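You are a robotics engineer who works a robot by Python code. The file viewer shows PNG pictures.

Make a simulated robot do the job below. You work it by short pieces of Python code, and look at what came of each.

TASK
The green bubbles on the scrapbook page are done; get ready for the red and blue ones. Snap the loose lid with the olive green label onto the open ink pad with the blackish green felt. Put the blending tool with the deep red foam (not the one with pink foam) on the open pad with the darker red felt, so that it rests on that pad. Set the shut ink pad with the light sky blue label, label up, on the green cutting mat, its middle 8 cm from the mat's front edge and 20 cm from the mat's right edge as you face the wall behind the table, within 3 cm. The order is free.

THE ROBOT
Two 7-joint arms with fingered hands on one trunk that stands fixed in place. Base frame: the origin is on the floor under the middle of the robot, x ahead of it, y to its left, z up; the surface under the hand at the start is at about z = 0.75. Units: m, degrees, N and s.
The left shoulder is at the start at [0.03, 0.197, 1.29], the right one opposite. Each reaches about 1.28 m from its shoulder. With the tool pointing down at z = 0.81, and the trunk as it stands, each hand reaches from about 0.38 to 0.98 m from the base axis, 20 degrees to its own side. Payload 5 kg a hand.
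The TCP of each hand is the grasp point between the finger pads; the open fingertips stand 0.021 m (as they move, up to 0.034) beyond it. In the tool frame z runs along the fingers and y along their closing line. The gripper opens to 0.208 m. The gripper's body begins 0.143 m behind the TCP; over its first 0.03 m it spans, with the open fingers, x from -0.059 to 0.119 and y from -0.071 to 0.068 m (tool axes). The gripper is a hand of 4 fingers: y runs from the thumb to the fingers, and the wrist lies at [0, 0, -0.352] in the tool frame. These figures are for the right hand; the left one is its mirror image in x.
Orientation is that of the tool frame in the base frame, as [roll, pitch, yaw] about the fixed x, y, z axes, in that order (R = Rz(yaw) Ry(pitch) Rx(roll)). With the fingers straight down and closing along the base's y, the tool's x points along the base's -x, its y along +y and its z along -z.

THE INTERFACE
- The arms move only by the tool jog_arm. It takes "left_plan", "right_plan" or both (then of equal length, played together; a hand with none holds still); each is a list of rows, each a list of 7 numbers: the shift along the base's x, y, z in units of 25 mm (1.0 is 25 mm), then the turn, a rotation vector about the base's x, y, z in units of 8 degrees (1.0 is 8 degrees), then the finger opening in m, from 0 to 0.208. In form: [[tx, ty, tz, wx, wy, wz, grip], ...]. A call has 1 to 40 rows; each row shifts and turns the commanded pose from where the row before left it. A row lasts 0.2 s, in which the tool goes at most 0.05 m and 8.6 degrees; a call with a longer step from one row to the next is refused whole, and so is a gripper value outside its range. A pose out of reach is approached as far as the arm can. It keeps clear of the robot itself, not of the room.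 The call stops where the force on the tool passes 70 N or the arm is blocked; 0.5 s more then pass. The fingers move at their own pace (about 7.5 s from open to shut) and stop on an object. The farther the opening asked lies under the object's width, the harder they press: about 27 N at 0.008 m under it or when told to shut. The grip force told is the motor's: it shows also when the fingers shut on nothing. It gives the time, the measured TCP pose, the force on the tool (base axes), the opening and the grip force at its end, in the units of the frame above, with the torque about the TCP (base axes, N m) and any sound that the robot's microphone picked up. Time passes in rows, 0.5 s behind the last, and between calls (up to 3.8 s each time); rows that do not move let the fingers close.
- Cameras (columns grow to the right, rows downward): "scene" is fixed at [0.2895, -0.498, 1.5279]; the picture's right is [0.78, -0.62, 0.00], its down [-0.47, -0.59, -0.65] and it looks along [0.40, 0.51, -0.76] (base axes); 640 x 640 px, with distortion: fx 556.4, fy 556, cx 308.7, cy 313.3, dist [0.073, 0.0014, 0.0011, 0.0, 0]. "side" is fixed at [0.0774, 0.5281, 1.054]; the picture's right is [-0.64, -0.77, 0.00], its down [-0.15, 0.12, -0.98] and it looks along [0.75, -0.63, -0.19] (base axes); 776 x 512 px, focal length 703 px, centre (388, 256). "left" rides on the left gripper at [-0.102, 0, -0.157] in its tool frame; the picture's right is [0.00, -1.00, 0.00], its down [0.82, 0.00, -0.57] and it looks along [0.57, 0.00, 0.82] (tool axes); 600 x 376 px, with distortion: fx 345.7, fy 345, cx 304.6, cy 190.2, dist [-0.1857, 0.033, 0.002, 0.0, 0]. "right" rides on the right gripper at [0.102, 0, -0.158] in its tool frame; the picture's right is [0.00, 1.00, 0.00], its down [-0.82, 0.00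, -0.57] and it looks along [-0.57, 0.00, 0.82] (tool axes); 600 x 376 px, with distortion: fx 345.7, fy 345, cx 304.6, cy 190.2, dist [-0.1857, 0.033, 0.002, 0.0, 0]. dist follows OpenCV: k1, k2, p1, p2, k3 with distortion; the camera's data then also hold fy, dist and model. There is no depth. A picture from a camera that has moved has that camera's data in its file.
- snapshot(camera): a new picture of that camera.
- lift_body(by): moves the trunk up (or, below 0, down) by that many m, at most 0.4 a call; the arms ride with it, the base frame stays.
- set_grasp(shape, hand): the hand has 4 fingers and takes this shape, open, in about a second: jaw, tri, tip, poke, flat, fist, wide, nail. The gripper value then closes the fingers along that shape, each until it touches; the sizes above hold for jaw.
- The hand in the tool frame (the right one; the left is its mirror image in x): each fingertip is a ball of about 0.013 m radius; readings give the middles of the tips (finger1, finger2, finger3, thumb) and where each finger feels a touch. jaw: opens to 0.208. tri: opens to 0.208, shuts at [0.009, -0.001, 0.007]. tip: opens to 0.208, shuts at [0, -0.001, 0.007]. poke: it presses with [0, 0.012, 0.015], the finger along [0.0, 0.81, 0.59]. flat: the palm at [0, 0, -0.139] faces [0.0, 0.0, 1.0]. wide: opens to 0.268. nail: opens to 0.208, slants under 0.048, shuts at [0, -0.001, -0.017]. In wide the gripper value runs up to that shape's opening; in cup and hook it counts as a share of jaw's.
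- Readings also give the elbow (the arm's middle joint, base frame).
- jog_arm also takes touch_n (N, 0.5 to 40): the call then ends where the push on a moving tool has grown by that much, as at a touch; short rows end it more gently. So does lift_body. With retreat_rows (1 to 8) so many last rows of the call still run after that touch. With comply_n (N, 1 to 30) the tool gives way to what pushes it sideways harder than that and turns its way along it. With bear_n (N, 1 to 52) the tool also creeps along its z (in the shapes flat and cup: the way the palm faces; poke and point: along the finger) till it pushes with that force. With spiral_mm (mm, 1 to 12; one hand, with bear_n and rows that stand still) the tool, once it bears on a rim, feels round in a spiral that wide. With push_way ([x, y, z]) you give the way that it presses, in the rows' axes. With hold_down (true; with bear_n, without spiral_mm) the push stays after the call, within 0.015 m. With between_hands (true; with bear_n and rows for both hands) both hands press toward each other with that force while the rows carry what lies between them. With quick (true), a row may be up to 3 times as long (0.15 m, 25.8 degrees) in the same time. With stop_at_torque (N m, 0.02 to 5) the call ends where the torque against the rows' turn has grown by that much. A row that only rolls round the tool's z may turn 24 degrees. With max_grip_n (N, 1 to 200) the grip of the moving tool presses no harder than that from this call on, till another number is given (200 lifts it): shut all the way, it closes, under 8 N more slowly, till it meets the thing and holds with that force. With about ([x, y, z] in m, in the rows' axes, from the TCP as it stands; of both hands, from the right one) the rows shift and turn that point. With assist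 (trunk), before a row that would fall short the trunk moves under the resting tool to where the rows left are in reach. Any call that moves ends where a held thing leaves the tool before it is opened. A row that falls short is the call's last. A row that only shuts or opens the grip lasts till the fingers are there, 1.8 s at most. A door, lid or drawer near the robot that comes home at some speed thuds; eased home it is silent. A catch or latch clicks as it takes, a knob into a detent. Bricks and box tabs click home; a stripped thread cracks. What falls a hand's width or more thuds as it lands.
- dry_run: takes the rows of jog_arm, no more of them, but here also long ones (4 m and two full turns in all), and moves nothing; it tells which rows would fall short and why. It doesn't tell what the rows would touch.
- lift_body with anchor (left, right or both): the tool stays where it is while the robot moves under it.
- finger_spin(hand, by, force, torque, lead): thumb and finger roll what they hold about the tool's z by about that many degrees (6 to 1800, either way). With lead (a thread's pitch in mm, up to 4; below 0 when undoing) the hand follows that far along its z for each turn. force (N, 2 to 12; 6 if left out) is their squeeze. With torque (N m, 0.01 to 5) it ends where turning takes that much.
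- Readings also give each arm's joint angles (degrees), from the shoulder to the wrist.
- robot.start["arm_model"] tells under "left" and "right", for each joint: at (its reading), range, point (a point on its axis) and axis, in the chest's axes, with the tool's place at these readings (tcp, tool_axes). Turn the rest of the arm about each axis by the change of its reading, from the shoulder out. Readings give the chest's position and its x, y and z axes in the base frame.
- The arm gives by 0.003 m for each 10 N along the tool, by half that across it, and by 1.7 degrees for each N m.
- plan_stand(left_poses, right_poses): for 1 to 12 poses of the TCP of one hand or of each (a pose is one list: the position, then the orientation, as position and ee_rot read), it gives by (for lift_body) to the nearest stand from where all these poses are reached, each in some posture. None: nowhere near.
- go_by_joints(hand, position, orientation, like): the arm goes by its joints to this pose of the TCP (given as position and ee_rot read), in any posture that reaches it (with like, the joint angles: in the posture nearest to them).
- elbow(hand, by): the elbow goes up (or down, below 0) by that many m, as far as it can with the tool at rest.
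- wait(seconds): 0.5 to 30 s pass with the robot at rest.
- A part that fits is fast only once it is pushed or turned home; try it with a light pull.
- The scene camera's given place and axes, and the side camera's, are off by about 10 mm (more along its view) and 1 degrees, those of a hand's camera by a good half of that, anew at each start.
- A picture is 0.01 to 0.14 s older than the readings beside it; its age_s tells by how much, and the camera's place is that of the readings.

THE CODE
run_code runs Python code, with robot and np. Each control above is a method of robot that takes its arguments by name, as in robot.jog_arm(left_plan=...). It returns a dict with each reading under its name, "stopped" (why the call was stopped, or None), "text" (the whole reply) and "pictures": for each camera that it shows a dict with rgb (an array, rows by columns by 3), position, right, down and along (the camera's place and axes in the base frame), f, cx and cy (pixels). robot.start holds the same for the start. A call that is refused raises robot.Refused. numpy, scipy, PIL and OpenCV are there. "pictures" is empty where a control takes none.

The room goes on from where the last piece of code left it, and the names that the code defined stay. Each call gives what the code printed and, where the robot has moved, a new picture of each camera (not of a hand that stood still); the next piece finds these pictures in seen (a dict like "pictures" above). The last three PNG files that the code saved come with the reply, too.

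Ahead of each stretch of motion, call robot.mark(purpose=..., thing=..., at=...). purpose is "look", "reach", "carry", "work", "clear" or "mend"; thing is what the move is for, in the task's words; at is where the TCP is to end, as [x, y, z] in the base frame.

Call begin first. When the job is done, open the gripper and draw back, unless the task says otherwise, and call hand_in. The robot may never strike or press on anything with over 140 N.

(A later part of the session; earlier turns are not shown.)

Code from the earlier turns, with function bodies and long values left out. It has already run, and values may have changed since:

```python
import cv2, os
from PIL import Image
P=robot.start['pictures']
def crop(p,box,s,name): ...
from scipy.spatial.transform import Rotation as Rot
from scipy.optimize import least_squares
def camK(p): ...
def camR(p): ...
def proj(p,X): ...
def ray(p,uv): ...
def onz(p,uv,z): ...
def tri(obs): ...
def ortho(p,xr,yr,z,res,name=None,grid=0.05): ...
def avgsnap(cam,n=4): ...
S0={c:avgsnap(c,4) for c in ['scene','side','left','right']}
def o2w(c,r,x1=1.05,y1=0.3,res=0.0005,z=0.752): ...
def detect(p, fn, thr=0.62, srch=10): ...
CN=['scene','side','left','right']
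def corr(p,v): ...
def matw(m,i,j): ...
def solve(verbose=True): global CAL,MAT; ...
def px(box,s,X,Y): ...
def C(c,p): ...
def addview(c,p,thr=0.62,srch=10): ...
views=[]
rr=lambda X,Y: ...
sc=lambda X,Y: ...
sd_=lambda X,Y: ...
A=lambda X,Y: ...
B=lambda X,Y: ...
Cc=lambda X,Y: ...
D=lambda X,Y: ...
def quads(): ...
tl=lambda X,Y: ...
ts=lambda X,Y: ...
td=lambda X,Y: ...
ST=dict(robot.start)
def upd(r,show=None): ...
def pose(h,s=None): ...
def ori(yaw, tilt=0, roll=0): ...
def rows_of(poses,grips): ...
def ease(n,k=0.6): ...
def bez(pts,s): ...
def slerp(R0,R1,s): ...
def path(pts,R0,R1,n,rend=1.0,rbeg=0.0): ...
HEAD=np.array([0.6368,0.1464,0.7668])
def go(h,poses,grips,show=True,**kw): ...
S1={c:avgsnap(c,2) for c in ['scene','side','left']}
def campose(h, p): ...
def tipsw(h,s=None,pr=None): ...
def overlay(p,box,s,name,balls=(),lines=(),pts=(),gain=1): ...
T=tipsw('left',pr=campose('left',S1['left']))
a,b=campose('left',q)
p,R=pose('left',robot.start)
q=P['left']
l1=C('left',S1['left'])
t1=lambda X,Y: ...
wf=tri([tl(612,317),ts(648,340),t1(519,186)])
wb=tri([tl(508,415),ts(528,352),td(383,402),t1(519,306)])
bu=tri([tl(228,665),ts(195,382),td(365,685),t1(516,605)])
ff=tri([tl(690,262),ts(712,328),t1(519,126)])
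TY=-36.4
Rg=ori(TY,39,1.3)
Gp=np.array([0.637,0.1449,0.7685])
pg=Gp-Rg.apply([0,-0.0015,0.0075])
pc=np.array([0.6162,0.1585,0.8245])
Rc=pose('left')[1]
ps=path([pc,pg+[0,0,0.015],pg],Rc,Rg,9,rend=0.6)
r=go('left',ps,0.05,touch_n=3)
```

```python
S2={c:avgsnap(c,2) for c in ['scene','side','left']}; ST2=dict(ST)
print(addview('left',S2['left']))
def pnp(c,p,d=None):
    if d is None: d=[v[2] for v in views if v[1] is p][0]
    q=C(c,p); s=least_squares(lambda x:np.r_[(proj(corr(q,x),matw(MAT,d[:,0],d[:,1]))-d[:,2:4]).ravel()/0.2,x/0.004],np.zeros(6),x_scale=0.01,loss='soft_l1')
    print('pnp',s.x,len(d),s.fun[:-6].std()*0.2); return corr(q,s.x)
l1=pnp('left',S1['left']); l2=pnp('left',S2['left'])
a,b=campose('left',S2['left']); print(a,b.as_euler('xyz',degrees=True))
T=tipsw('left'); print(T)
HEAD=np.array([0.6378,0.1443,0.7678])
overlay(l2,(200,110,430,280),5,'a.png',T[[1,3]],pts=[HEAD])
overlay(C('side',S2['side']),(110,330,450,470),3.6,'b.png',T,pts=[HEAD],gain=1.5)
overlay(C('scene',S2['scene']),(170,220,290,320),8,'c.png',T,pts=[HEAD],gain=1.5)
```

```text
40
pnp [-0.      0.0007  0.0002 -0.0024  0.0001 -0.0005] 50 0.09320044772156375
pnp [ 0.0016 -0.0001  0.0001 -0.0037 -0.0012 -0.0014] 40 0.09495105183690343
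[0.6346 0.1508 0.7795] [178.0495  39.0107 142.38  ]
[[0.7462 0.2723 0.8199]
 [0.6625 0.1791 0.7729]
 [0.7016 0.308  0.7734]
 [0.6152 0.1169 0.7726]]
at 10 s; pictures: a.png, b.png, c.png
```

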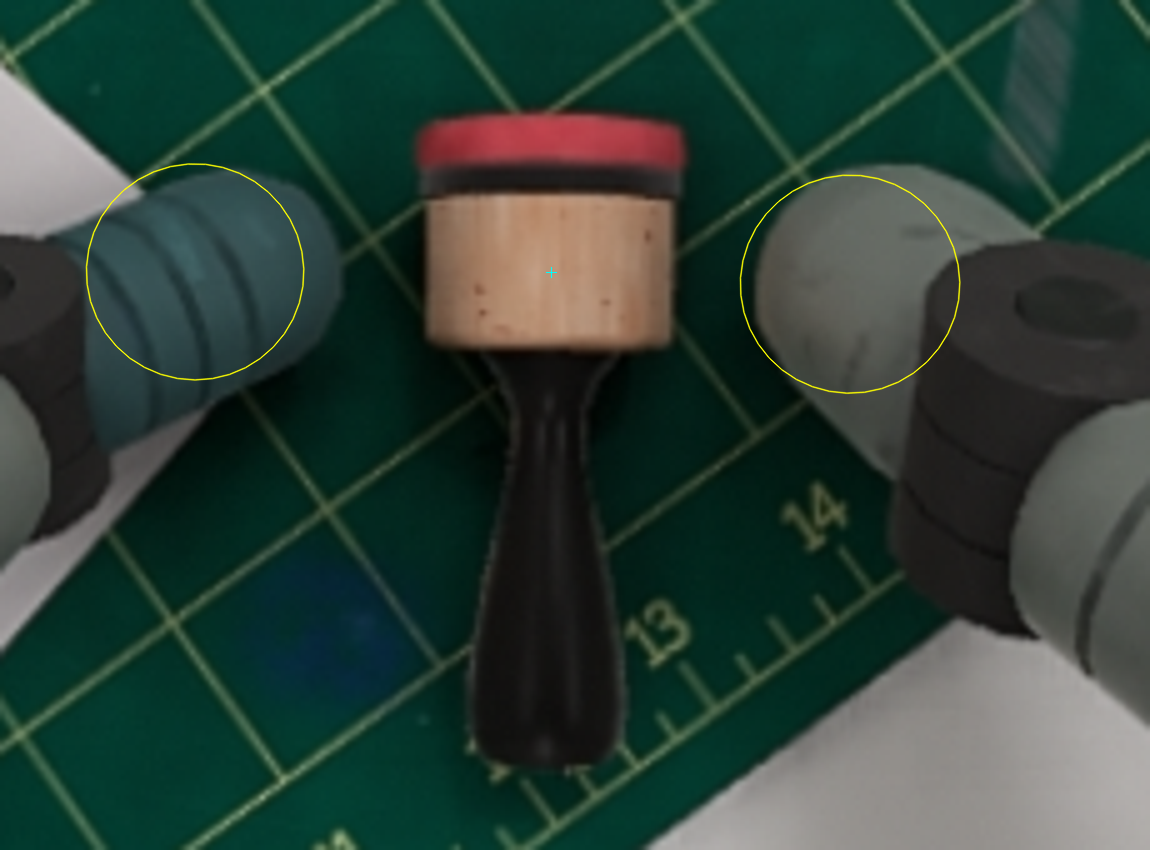

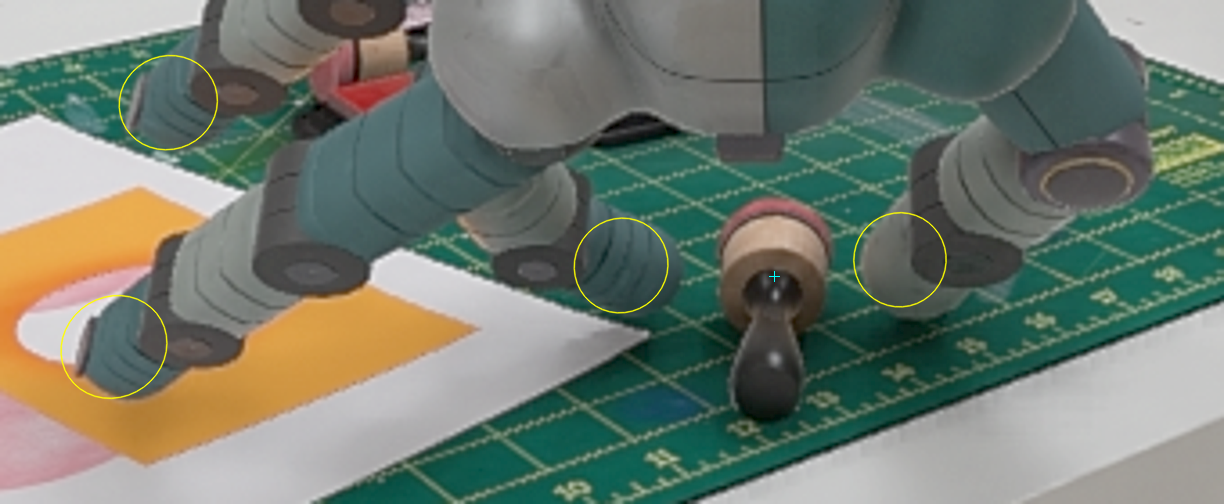

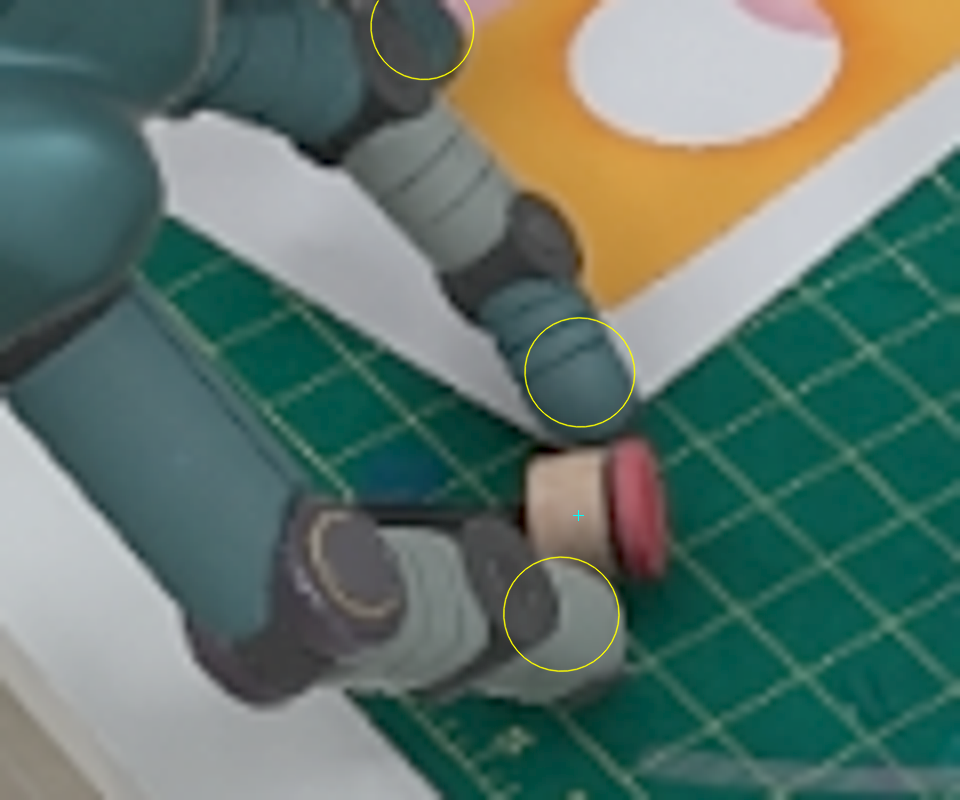

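```python
r=upd(robot.jog_arm(left_plan=[[0,0,0,0,0,0,0.02]]*3,max_grip_n=12),'left')
```

```text
t 11.9 stopped None
  left_position [0.6382, 0.1522, 0.7789]
  left_ee_rot [176.7, 38.9, 141.4]
  left_contact_force [0.1, 2.1, 5.6]
  left_mean force [0.14, 0.84, 1.15]
  left_wrist_torque [0.7, -0.28, 0.03]
  left_gripper_width 0.0264
  left_finger_force 12.0
  left_shape tip
  left_fingertips [[-0.037, 0.1299, 0.0026], [0.001, 0.0236, 0.0072], [0.0368, 0.1404, -0.0034], [0.0005, -0.0272, 0.005]]
  left_touch [None, [0.001, 0.0144, 0.0083], None, [0.0017, -0.0151, 0.0075]]
  left_joint angles [3.2, 55.7, -17.9, 127.6, -36.6, -40.9, 73.4]
  left_elbow [0.4464, 0.3111, 1.5001]
  left joints allow a turn about the tool's z of [320.0, -260.0]
  trunk travel left (down, up) [-0.142, 0.348]
  chest position [0.006, -0.0005, 1.2907]
at 12 s; pictures: scene, left, side
```

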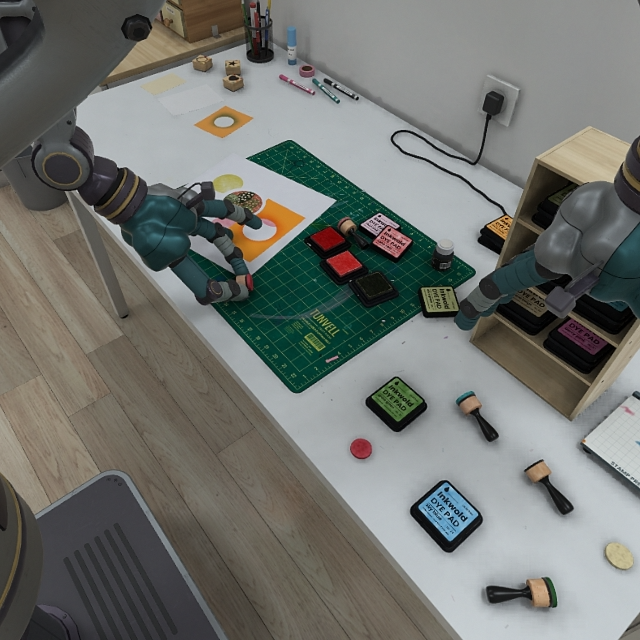

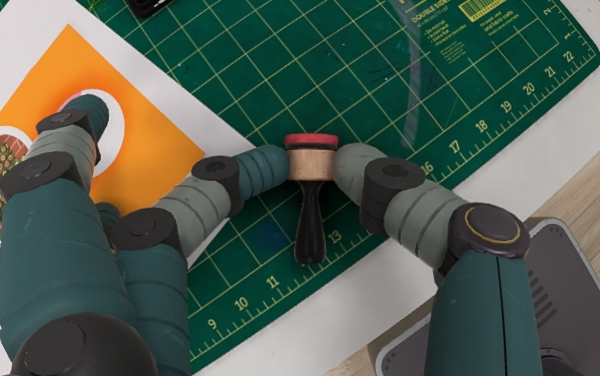

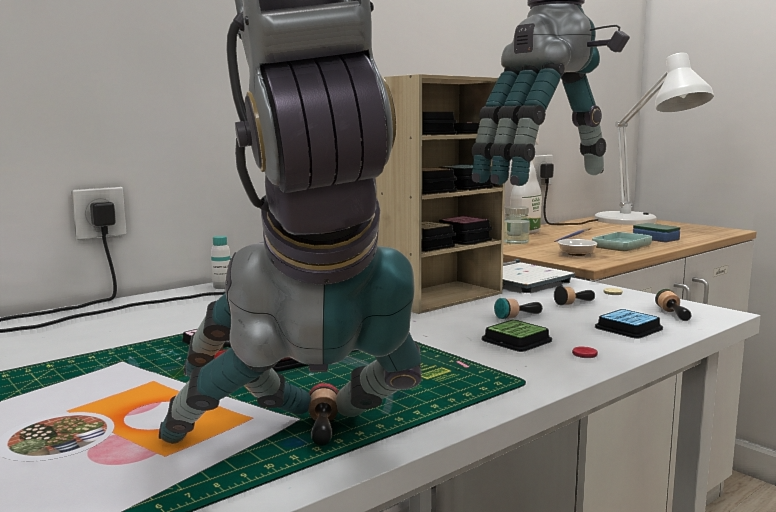

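```python
p,R=pose('left')
robot.mark(purpose='carry',thing='blending tool with the deep red foam',at=[0.840,0.148,0.789])
r=go('left',path([p,p+[0,0,0.07]],R,R,6),0.02)
```

```text
t 13.7 stopped None
  left_position [0.6365, 0.15, 0.8493]
  left_ee_rot [178.1, 39.0, 142.3]
  left_contact_force [-0.8, -1.2, 0.1]
  left_wrist_torque [-0.01, 0.01, 0.0]
  left_gripper_width 0.0264
  left_finger_force 11.8
  left_shape tip
  left_fingertips [[-0.0369, 0.1255, 0.0069], [0.001, 0.0236, 0.0072], [0.0366, 0.1235, 0.0049], [0.0005, -0.0272, 0.005]]
  left_touch [None, [0.0007, 0.0135, 0.0077], None, [0.0019, -0.0155, 0.0076]]
  left_joint angles [2.1, 46.1, -16.8, 131.6, -39.9, -34.9, 77.1]
  left_elbow [0.4027, 0.3266, 1.5635]
  left joints allow a turn about the tool's z of [320.0, -260.0]
  trunk travel left (down, up) [-0.142, 0.348]
  chest position [0.0061, -0.0005, 1.2907]
at 14 s; pictures: scene, left, side
```

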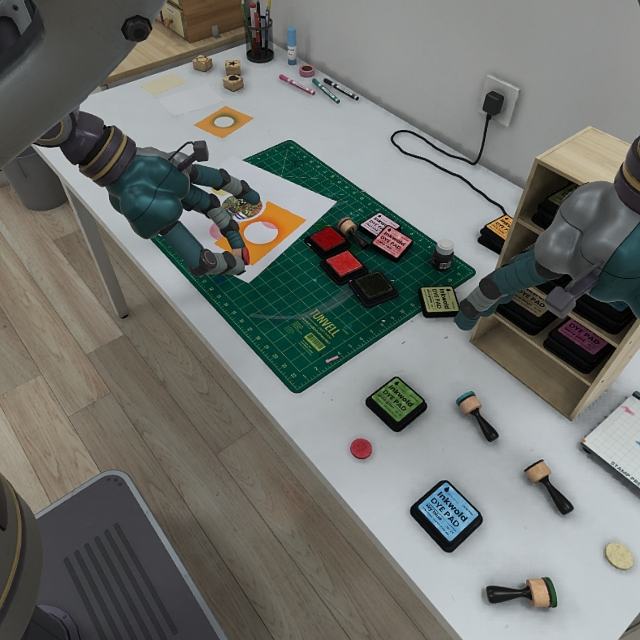

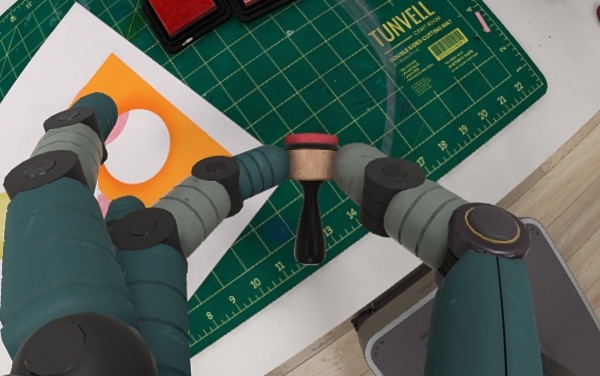

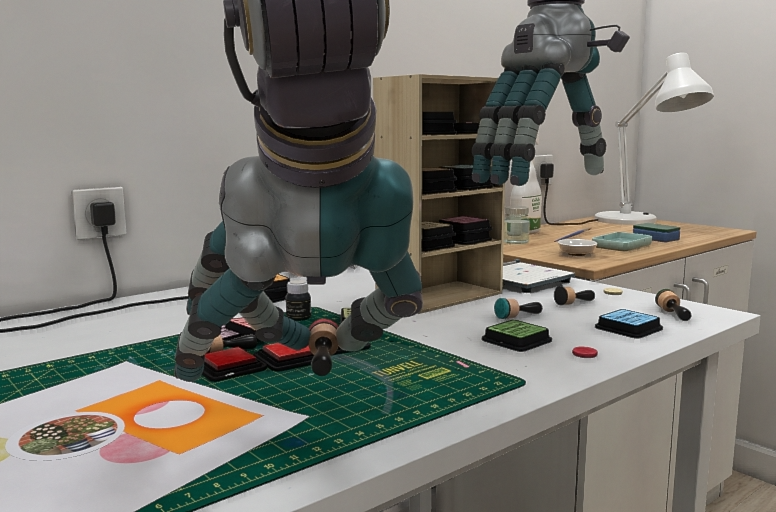

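```python
S3={c:avgsnap(c,2) for c in ['scene','side','left']}; ST3=dict(ST)
print(addview('left',S3['left'])); l3=pnp('left',S3['left'])
a=ortho(C('scene',S0['scene']),(0.55,1.05),(0.0,0.6),MAT[3],0.001,'a.png'); b=ortho(C('scene',S3['scene']),(0.55,1.05),(0.0,0.6),MAT[3],0.001,'b.png')
ortho(C('side',S0['side']),(0.55,1.05),(0.0,0.6),MAT[3],0.001,'c.png'); ortho(C('side',S3['side']),(0.55,1.05),(0.0,0.6),MAT[3],0.001,'d.png')
L=lambda n:np.array(Image.open(n))
im=np.vstack([np.hstack([L('a.png'),L('b.png')]),np.hstack([L('c.png'),L('d.png')])]); os.remove('d.png');os.remove('c.png')
Image.fromarray(im).save('a.png')
def lathe(face,ax,prof):
    e1=np.cross(ax,[0.3,0.5,0.8]); e1/=np.linalg.norm(e1); e2=np.cross(ax,e1); t=np.linspace(0,2*np.pi,40)[:,None]
    return [face-ax*s+r*(np.cos(t)*e1+np.sin(t)*e2) for s,r in prof]
PROF=[(0,0.0165),(0.0088,0.0155),(0.0275,0.0155),(0.075,0.0097)]
p2,R2=campose('left',S2['left']); p3,R3=campose('left',S3['left'])
# tool relative to camera before the grasp -> now
TP=6.5; av=np.array([np.cos(np.radians(TY))*np.cos(np.radians(TP)),np.sin(np.radians(TY))*np.cos(np.radians(TP)),np.sin(np.radians(TP))])
face0=np.array([0.6524,0.1335,0.7692])
fc=camR(l2)@(face0-l2['position']); ac=camR(l2)@av
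face=l3['position']+fc@camR(l3); ax=ac@camR(l3); print(face,ax)
ls=lathe(face,ax,PROF)
overlay(l3,(260,120,370,275),5,'b.png',lines=ls); b=L('b.png')
overlay(C('side',S3['side']),(295,305,350,383),10,'b.png',lines=ls,gain=1.4); c=L('b.png')
Image.fromarray(np.hstack([b[:775],c[:775]])).save('b.png')
```

```text
53
pnp [ 0.0013  0.0014 -0.001  -0.0021  0.0003  0.0006] 53 0.12900407510026465
[0.6522 0.1338 0.8402] [ 0.8001 -0.5892  0.1128]
at 14 s; pictures: a.png, b.png
```

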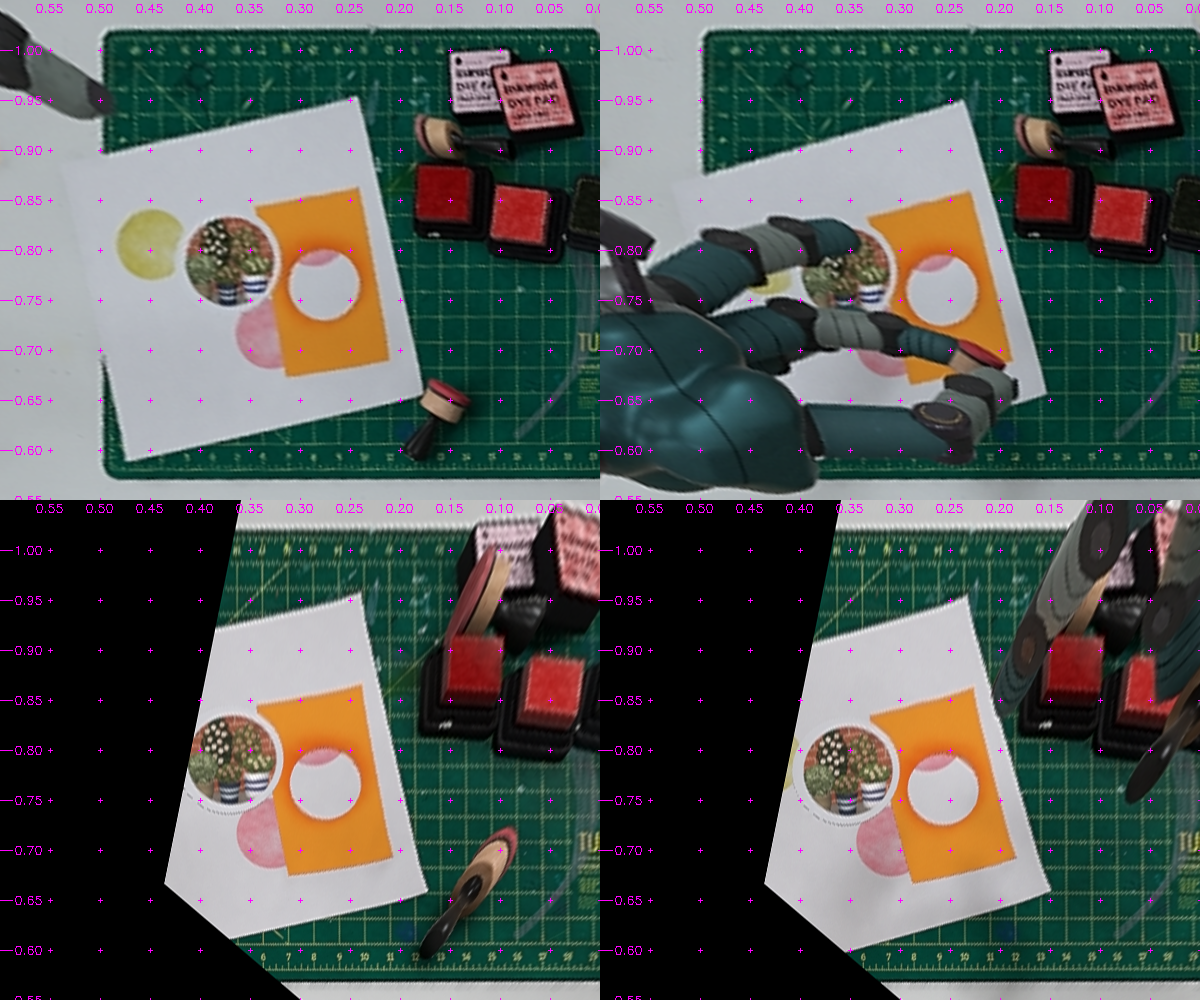

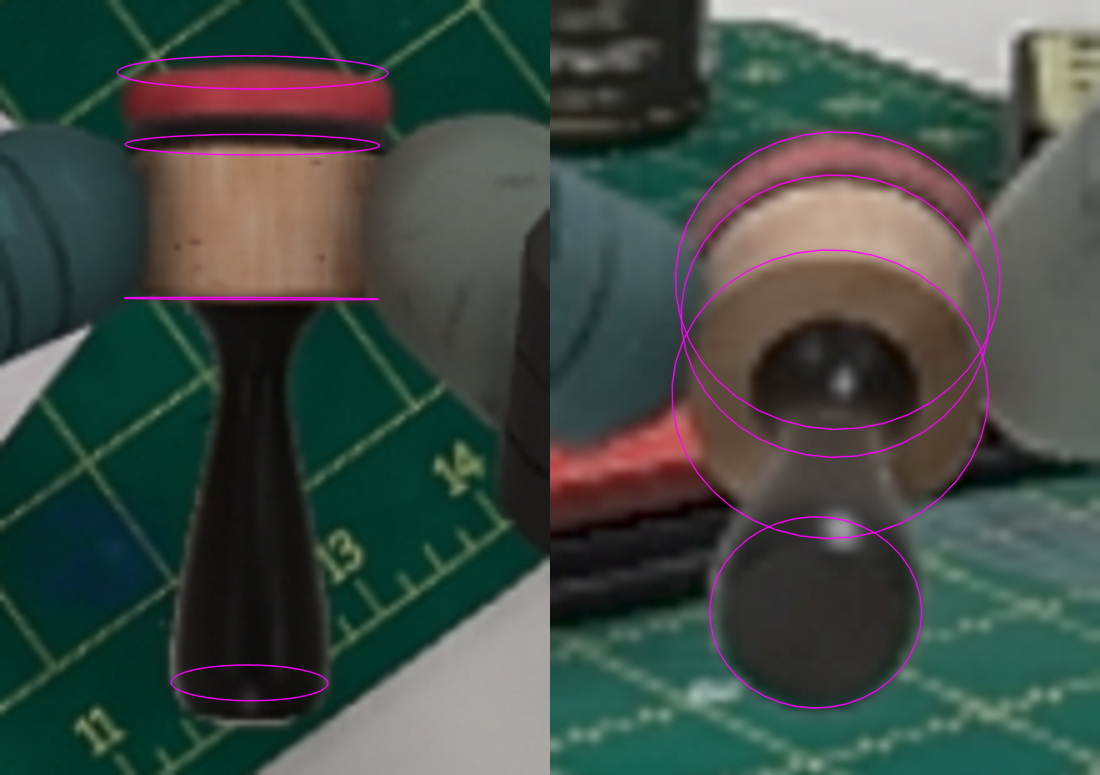

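```python
quads()
p,R=pose('left'); ptrue=np.array([0.635,0.1485,0.8490])
face_t=R.inv().apply(np.array([0.652,0.1335,0.8395])-ptrue); ax_t=R.inv().apply(ax); print(face_t,ax_t)
FELT=np.array([0.8465,0.1444,0.7668])
def place(psi,tilt,roll,xy):
    Rp=ori(psi,tilt,roll); a=Rp.apply(ax_t); lean=np.arccos(-a[2])
    f=np.array([xy[0],xy[1],FELT[2]+0.0165*np.sin(lean)]); pp=f-Rp.apply(face_t)
    T=pp+Rp.apply(np.array(ST['left_fingertips']))
    print(psi,tilt,roll,'lean',np.degrees(lean).round(1),'tcp',pp,'\n tips',T.tolist().__repr__()[:0],T.round(3).tolist(),'\n cam',pp+Rp.apply([-0.128,-0.015,-0.172]),'thumb knuckle',pp+Rp.apply([-0.02,-0.085,-0.075]))
    return pp,Rp
for t,ro in((-57.5,8),(-52,6.5),(-50,6)): place(150,t,ro,(0.843,0.146))
pp,Rp=place(150,-52,7,(0.843,0.146))
pa=pp+[0,0,0.03]
ps=path([p,p+[0.03,0,0.05],pa+[-0.02,0,0.08],pa],R,Rp,32,rend=0.92)
print((Rp*R.inv()).as_rotvec(degrees=True), R.apply([0,0,1]))
rw=rows_of(ps,[0.02]*32); print(np.linalg.norm(np.array(rw)[:,3:6],axis=1).max()*8)
body=np.array(list(ST['left_fingertips'])+[[-0.128,0,-0.172],[0.02,-0.09,-0.07],[-0.02,-0.09,-0.07]])
print([round((q+Q.apply(body))[:,2].min(),3) for q,Q in ps])
print(robot.dry_run(left_plan=rw)['text'])
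```

```text
dred centre [0.8461 0.1444 0.7668] z [0.7662 0.7664 0.7675 0.767 ] sides [0.0509 0.0524 0.0507 0.0518] ang [ -2.5 -93.9 177.8  86.8] err 0.8
lred centre [0.8256 0.0701 0.7669] z [0.7668 0.767  0.767  0.767 ] sides [0.0519 0.05   0.0509 0.051 ] ang [ -7.4 -96.  173.7  82.9] err 0.2
green centre [ 0.8314 -0.009   0.7661] z [0.7661 0.7657 0.7661 0.7664] sides [0.0518 0.0531 0.0518 0.0534] ang [ -11.5 -101.1  168.6   78.5] err 0.4
lid centre [ 0.9014 -0.1095  0.7631] z [0.7644 0.7644 0.7618 0.762 ] sides [0.06   0.0579 0.0573 0.0575] ang [ -38.1 -125.1  144.6   55.2] err 0.5
blue centre [ 0.6188 -0.3828  0.7668] z [0.7648 0.7665 0.768  0.7677] sides [0.0576 0.057  0.0576 0.0575] ang [   0.3  -89.7 -179.7   89.7] err 0.9
[-0.0116 -0.0022  0.0216] [-0.843   0.0053  0.5379]
150 -57.5 8 lean 8.3 tcp [0.8331 0.1527 0.7906] 
 tips  [[0.756, 0.048, 0.774], [0.827, 0.129, 0.791], [0.794, 0.038, 0.836], [0.85, 0.173, 0.785]] 
 cam [0.6542 0.2706 0.7732] thumb knuckle [0.8127 0.2654 0.802 ]
150 -52 6.5 lean 8.7 tcp [0.8347 0.1512 0.7918] 
 tips  [[0.755, 0.049, 0.773], [0.828, 0.127, 0.791], [0.798, 0.034, 0.831], [0.852, 0.172, 0.786]] 
 cam [0.6568 0.2718 0.7951] thumb knuckle [0.8168 0.2631 0.8124]
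150 -50 6 lean 9.8 tcp [0.8353 0.1507 0.7924] 
 tips  [[0.755, 0.049, 0.773], [0.829, 0.127, 0.791], [0.799, 0.033, 0.83], [0.852, 0.172, 0.787]] 
 cam [0.658  0.2718 0.8033] thumb knuckle [0.8184 0.262  0.8163]
150 -52 7 lean 9.1 tcp [0.8348 0.1514 0.7919] 
 tips  [[0.755, 0.049, 0.774], [0.828, 0.128, 0.791], [0.798, 0.035, 0.833], [0.852, 0.172, 0.786]] 
 cam [0.6569 0.272  0.7951] thumb knuckle [0.8169 0.2634 0.8118]
[  98.0629  -71.1674 -118.3904] [ 0.5179 -0.3584 -0.7767]
7.71615453972265
[np.float64(0.826), np.float64(0.832), np.float64(0.839), np.float64(0.848), np.float64(0.85), np.float64(0.852), np.float64(0.853), np.float64(0.855), np.float64(0.857), np.float64(0.858), np.float64(0.859), np.float64(0.86), np.float64(0.861), np.float64(0.862), np.float64(0.862), np.float64(0.862), np.float64(0.861), np.float64(0.861), np.float64(0.86), np.float64(0.858), np.float64(0.857), np.float64(0.854), np.float64(0.852), np.float64(0.849), np.float64(0.846), np.float64(0.843), np.float64(0.839), np.float64(0.831), np.float64(0.82), np.float64(0.816), np.float64(0.811), np.float64(0.807), np.float64(0.804)]
every row is in reach
left fingertips at the last pose, as now bent (base frame): [[0.754, 0.05, 0.804], [0.827, 0.128, 0.819], [0.797, 0.035, 0.862], [0.851, 0.174, 0.814]]
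at 14 s; pictures: scene, side
```

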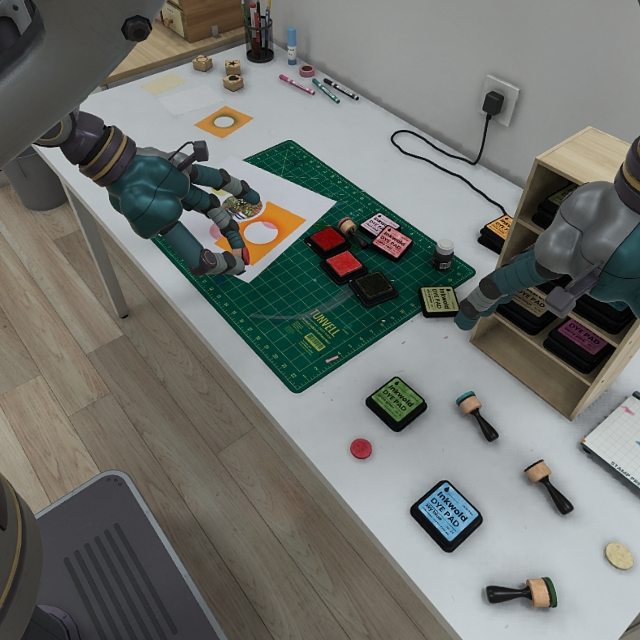

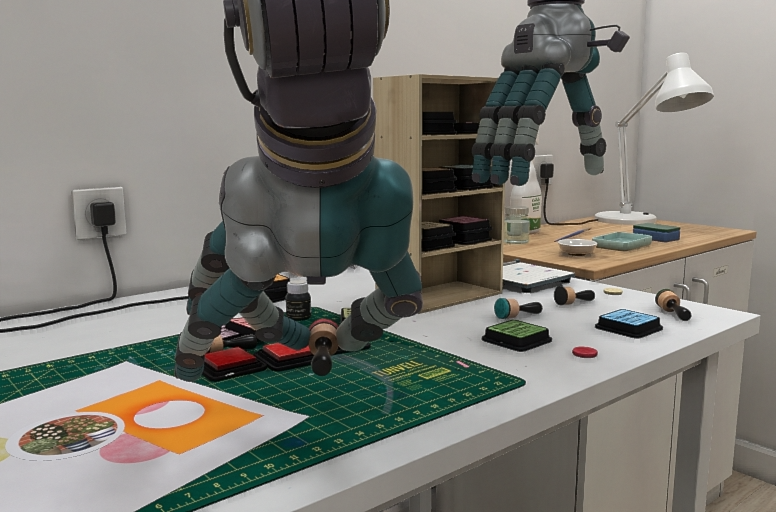

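```python
pp,Rp=place(150,-54,5.7,(0.8445,0.145))
pa=pp+[0,0,0.022]
ps=path([p,p+[0.03,0,0.05],pa+[-0.02,0,0.09],pa],R,Rp,32,rend=0.92)
r=go('left',ps,0.02); print(pa,Rp.as_euler('xyz',degrees=True))
```

```text
150 -54 5.7 lean 6.9 tcp [0.8353 0.1503 0.791 ] 
 tips  [[0.757, 0.047, 0.77], [0.829, 0.126, 0.79], [0.797, 0.033, 0.83], [0.852, 0.171, 0.786]] 
 cam [0.657  0.2702 0.787 ] thumb knuckle [0.8163 0.2622 0.8103]
t 20.5 stopped None
  left_position [0.8358, 0.1493, 0.8132]
  left_ee_rot [170.3, -53.8, -22.0]
  left_contact_force [0.0, -0.2, -0.9]
  left_wrist_torque [0.02, 0.0, -0.01]
  left_gripper_width 0.0259
  left_finger_force 11.8
  left_shape tip
  left_fingertips [[-0.0364, 0.1238, 0.0061], [0.001, 0.0236, 0.0072], [0.0366, 0.1235, 0.0049], [0.0005, -0.0272, 0.005]]
  left_touch [None, [-0.0006, 0.0148, 0.0084], None, [0.0021, -0.0152, 0.008]]
  left_joint angles [-24.3, 85.3, -59.1, 104.2, -39.6, -74.1, -44.8]
  left_elbow [0.4824, 0.0499, 1.3634]
  left joints allow a turn about the tool's z of [160.0, -360.0]
  trunk travel left (down, up) [-0.142, 0.348]
  chest position [0.0063, -0.0013, 1.2882]
[0.8353 0.1503 0.813 ] [170.3624 -53.6119 -22.2158]
at 20 s; pictures: scene, left, side
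```

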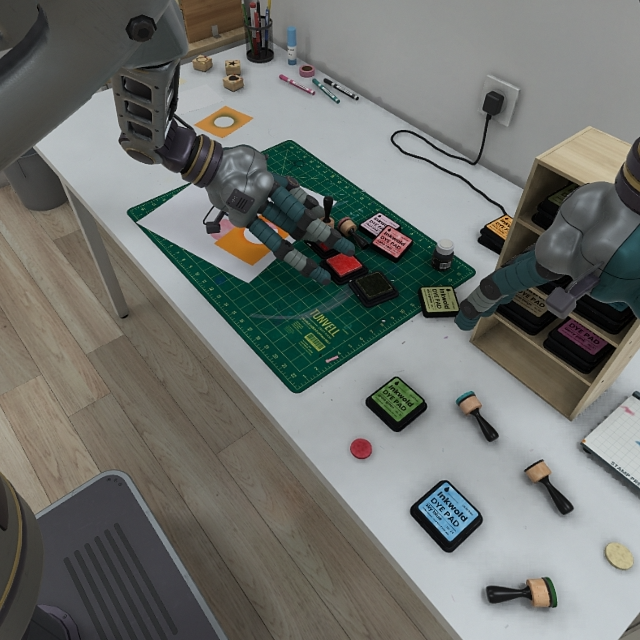

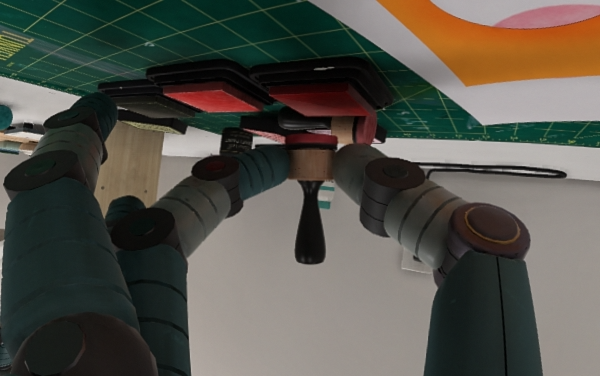

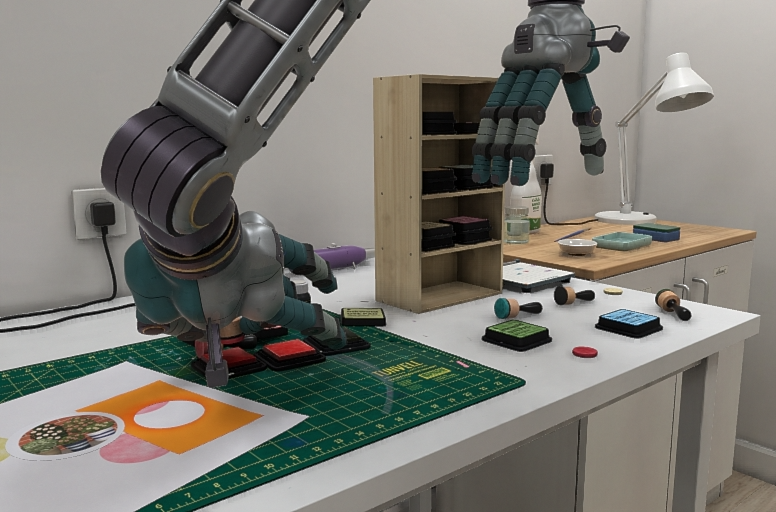

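```python
S4={c:avgsnap(c,2) for c in ['scene','side','left']}; ST4=dict(ST)
p,R=pose('left'); f=p+R.apply(face_t); a=R.apply(ax_t); print(f,a)
def sq(c,w,ang,z=None,rad=0):
    c=np.array(c,float); pts=[]
    for k,(sx,sy) in enumerate([(1,1),(-1,1),(-1,-1),(1,-1)]):
        for t in np.linspace(0,np.pi/2,5): pts.append([sx*(w/2-rad)+rad*np.cos(t+k*np.pi/2),sy*(w/2-rad)+rad*np.sin(t+k*np.pi/2),0])
    pts=np.array(pts+pts[:1]); pts=np.vstack([np.linspace(a,b,4) for a,b in zip(pts[:-1],pts[1:])])
    Rm=ang if isinstance(ang,Rot) else Rot.from_euler('z',ang,degrees=True)
    o=Rm.apply(pts)+c
    if z is not None:o[:,2]=z
    return o
ls=lathe(f,a,PROF)+[sq(FELT,0.051,-3)]; T=tipsw('left'); print(T)
overlay(C('left',S4['left']),(220,40,420,270),4.5,'a.png',lines=ls,pts=[FELT],gain=1.5)
overlay(C('side',S4['side']),(170,300,370,400),6,'b.png',T,lines=ls,gain=1.5)
overlay(C('scene',S4['scene']),(280,185,400,300),8,'c.png',T,lines=ls,gain=1.5)
```

```text
[0.8451 0.144  0.7911] [-0.1015 -0.0624 -0.9929]
[[0.7587 0.0477 0.7926]
 [0.8295 0.1254 0.8122]
 [0.798  0.0324 0.8522]
 [0.8529 0.1704 0.808 ]]
at 20 s; pictures: a.png, b.png, c.png
```

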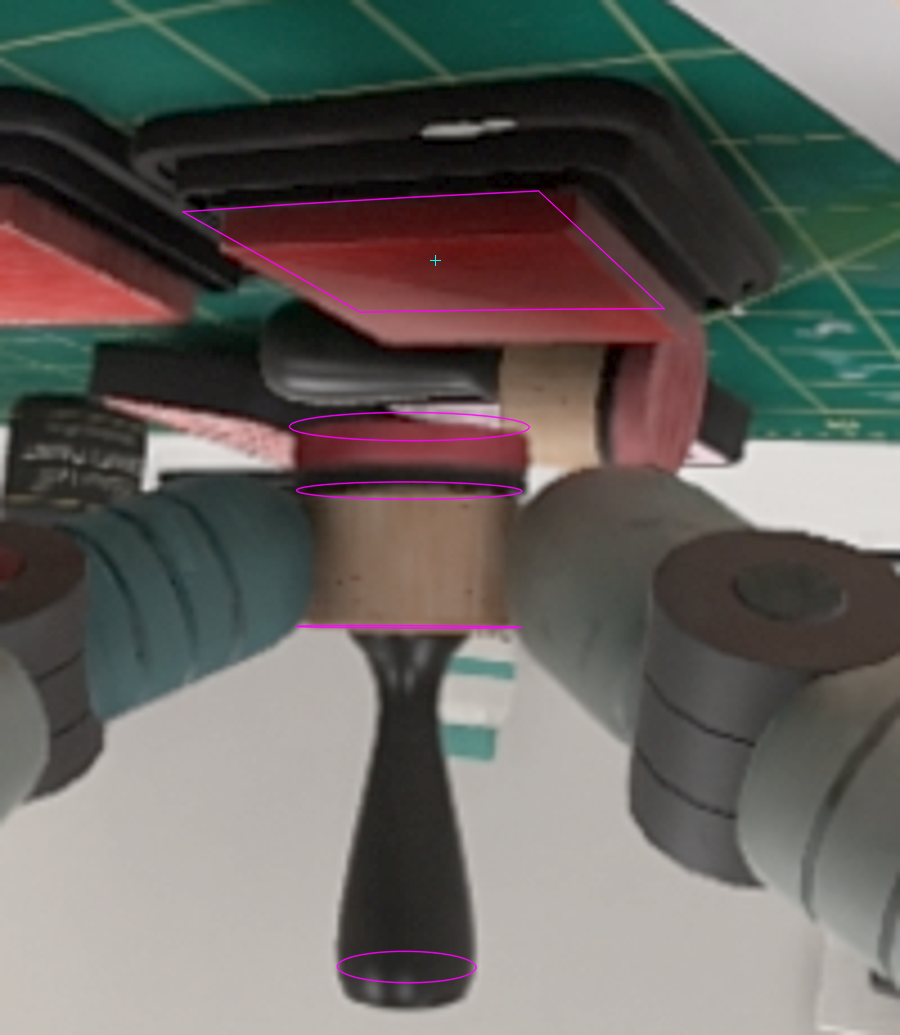

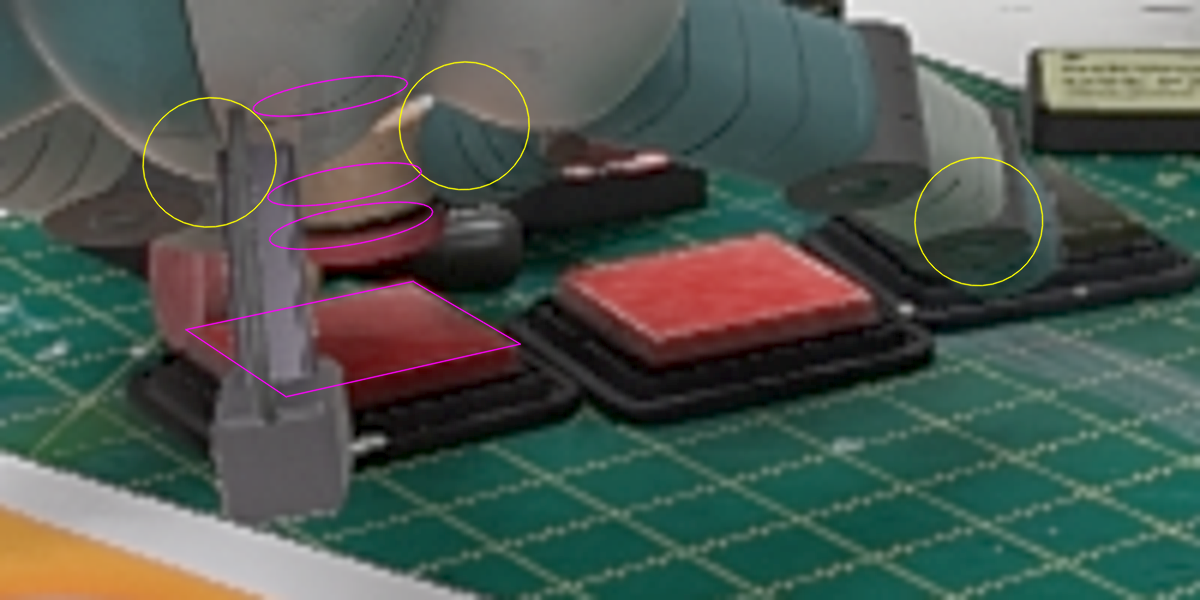

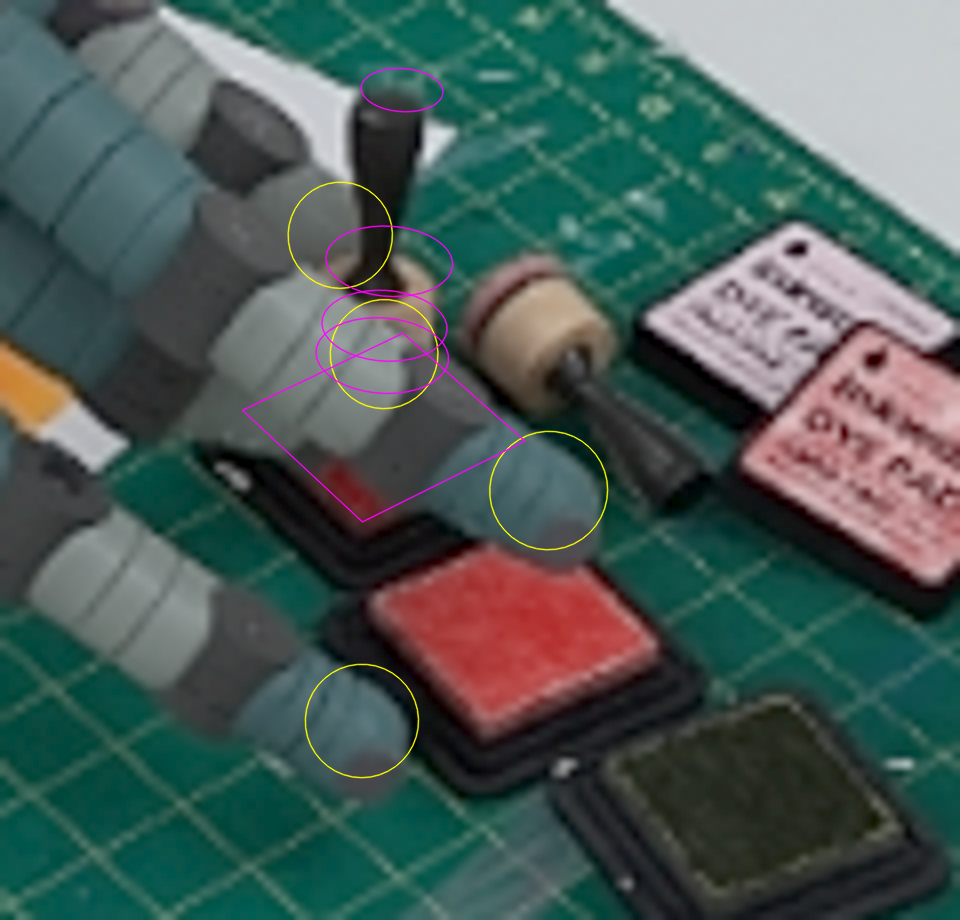

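```python
ps=[(p+np.array(d),R) for d in [(0,0,0),(0.0012,0.001,-0.004),(0.0024,0.002,-0.008),(0.0032,0.0025,-0.012),(0.0032,0.0025,-0.0145),(0.0032,0.0025,-0.016)]+[(0.0032,0.0025,-0.017-0.001*k) for k in range(7)]]
r=go('left',ps,0.02,touch_n=2.5)
```

```text
t 23.4 stopped stopped in row 12 (left hand): the force on the tool changed by as much as was asked; the commanded pose now lies on the row's line, as far along as the tool got
  left_position [0.8379, 0.1519, 0.7928]
  left_ee_rot [170.4, -53.8, -22.0]
  left_contact_force [-0.1, -0.9, 0.0]
  left_wrist_torque [0.03, -0.01, 0.01]
  left_gripper_width 0.0258
  left_finger_force 12.4
  left_shape tip
  left_fingertips [[-0.0364, 0.1238, 0.0061], [0.001, 0.0236, 0.0072], [0.0366, 0.1235, 0.0049], [0.0005, -0.0272, 0.005]]
  left_touch [None, [0.0013, 0.0142, 0.008], None, [0.0016, -0.0151, 0.0084]]
  left_joint angles [-22.8, 86.8, -58.1, 102.2, -38.7, -73.5, -45.4]
  left_elbow [0.4865, 0.0536, 1.3469]
  left joints allow a turn about the tool's z of [150.0, -360.0]
  trunk travel left (down, up) [-0.142, 0.348]
  chest position [0.0061, -0.0014, 1.2882]
  stopped in row 12 (left hand) the force on the tool changed by as much as was asked; the commanded pose now lies on the row's line, as far along as the tool got
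at 23 s; pictures: scene, left, side
```

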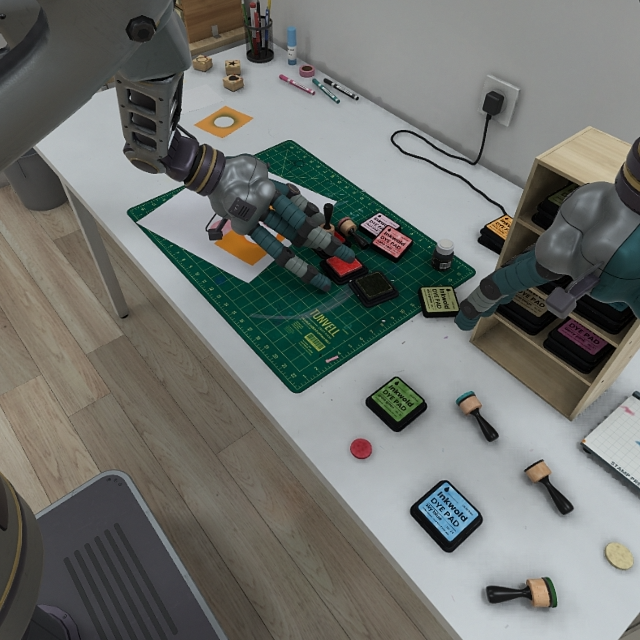

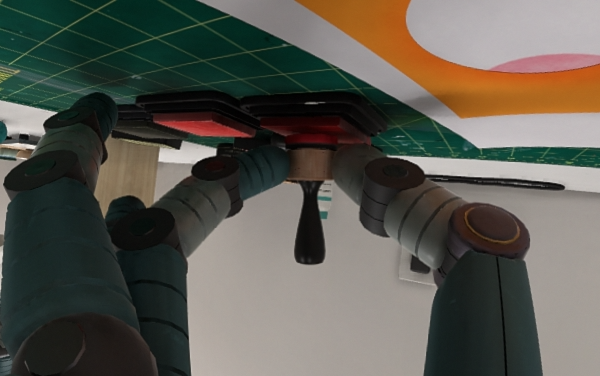

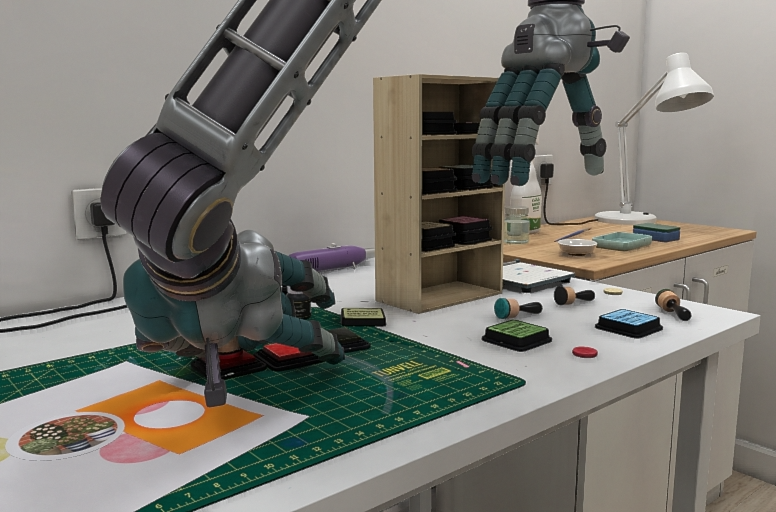

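```python
overlay(seen['left'],(40,80,440,280),3,'a.png',gain=1.5); Image.open('a.png').rotate(180).save('a.png')
overlay(seen['side'],(170,300,370,410),6,'b.png',gain=1.5)
overlay(seen['scene'],(280,185,400,300),8,'c.png',gain=1.5)
```

```text
at 23 s; pictures: a.png, b.png, c.png
```

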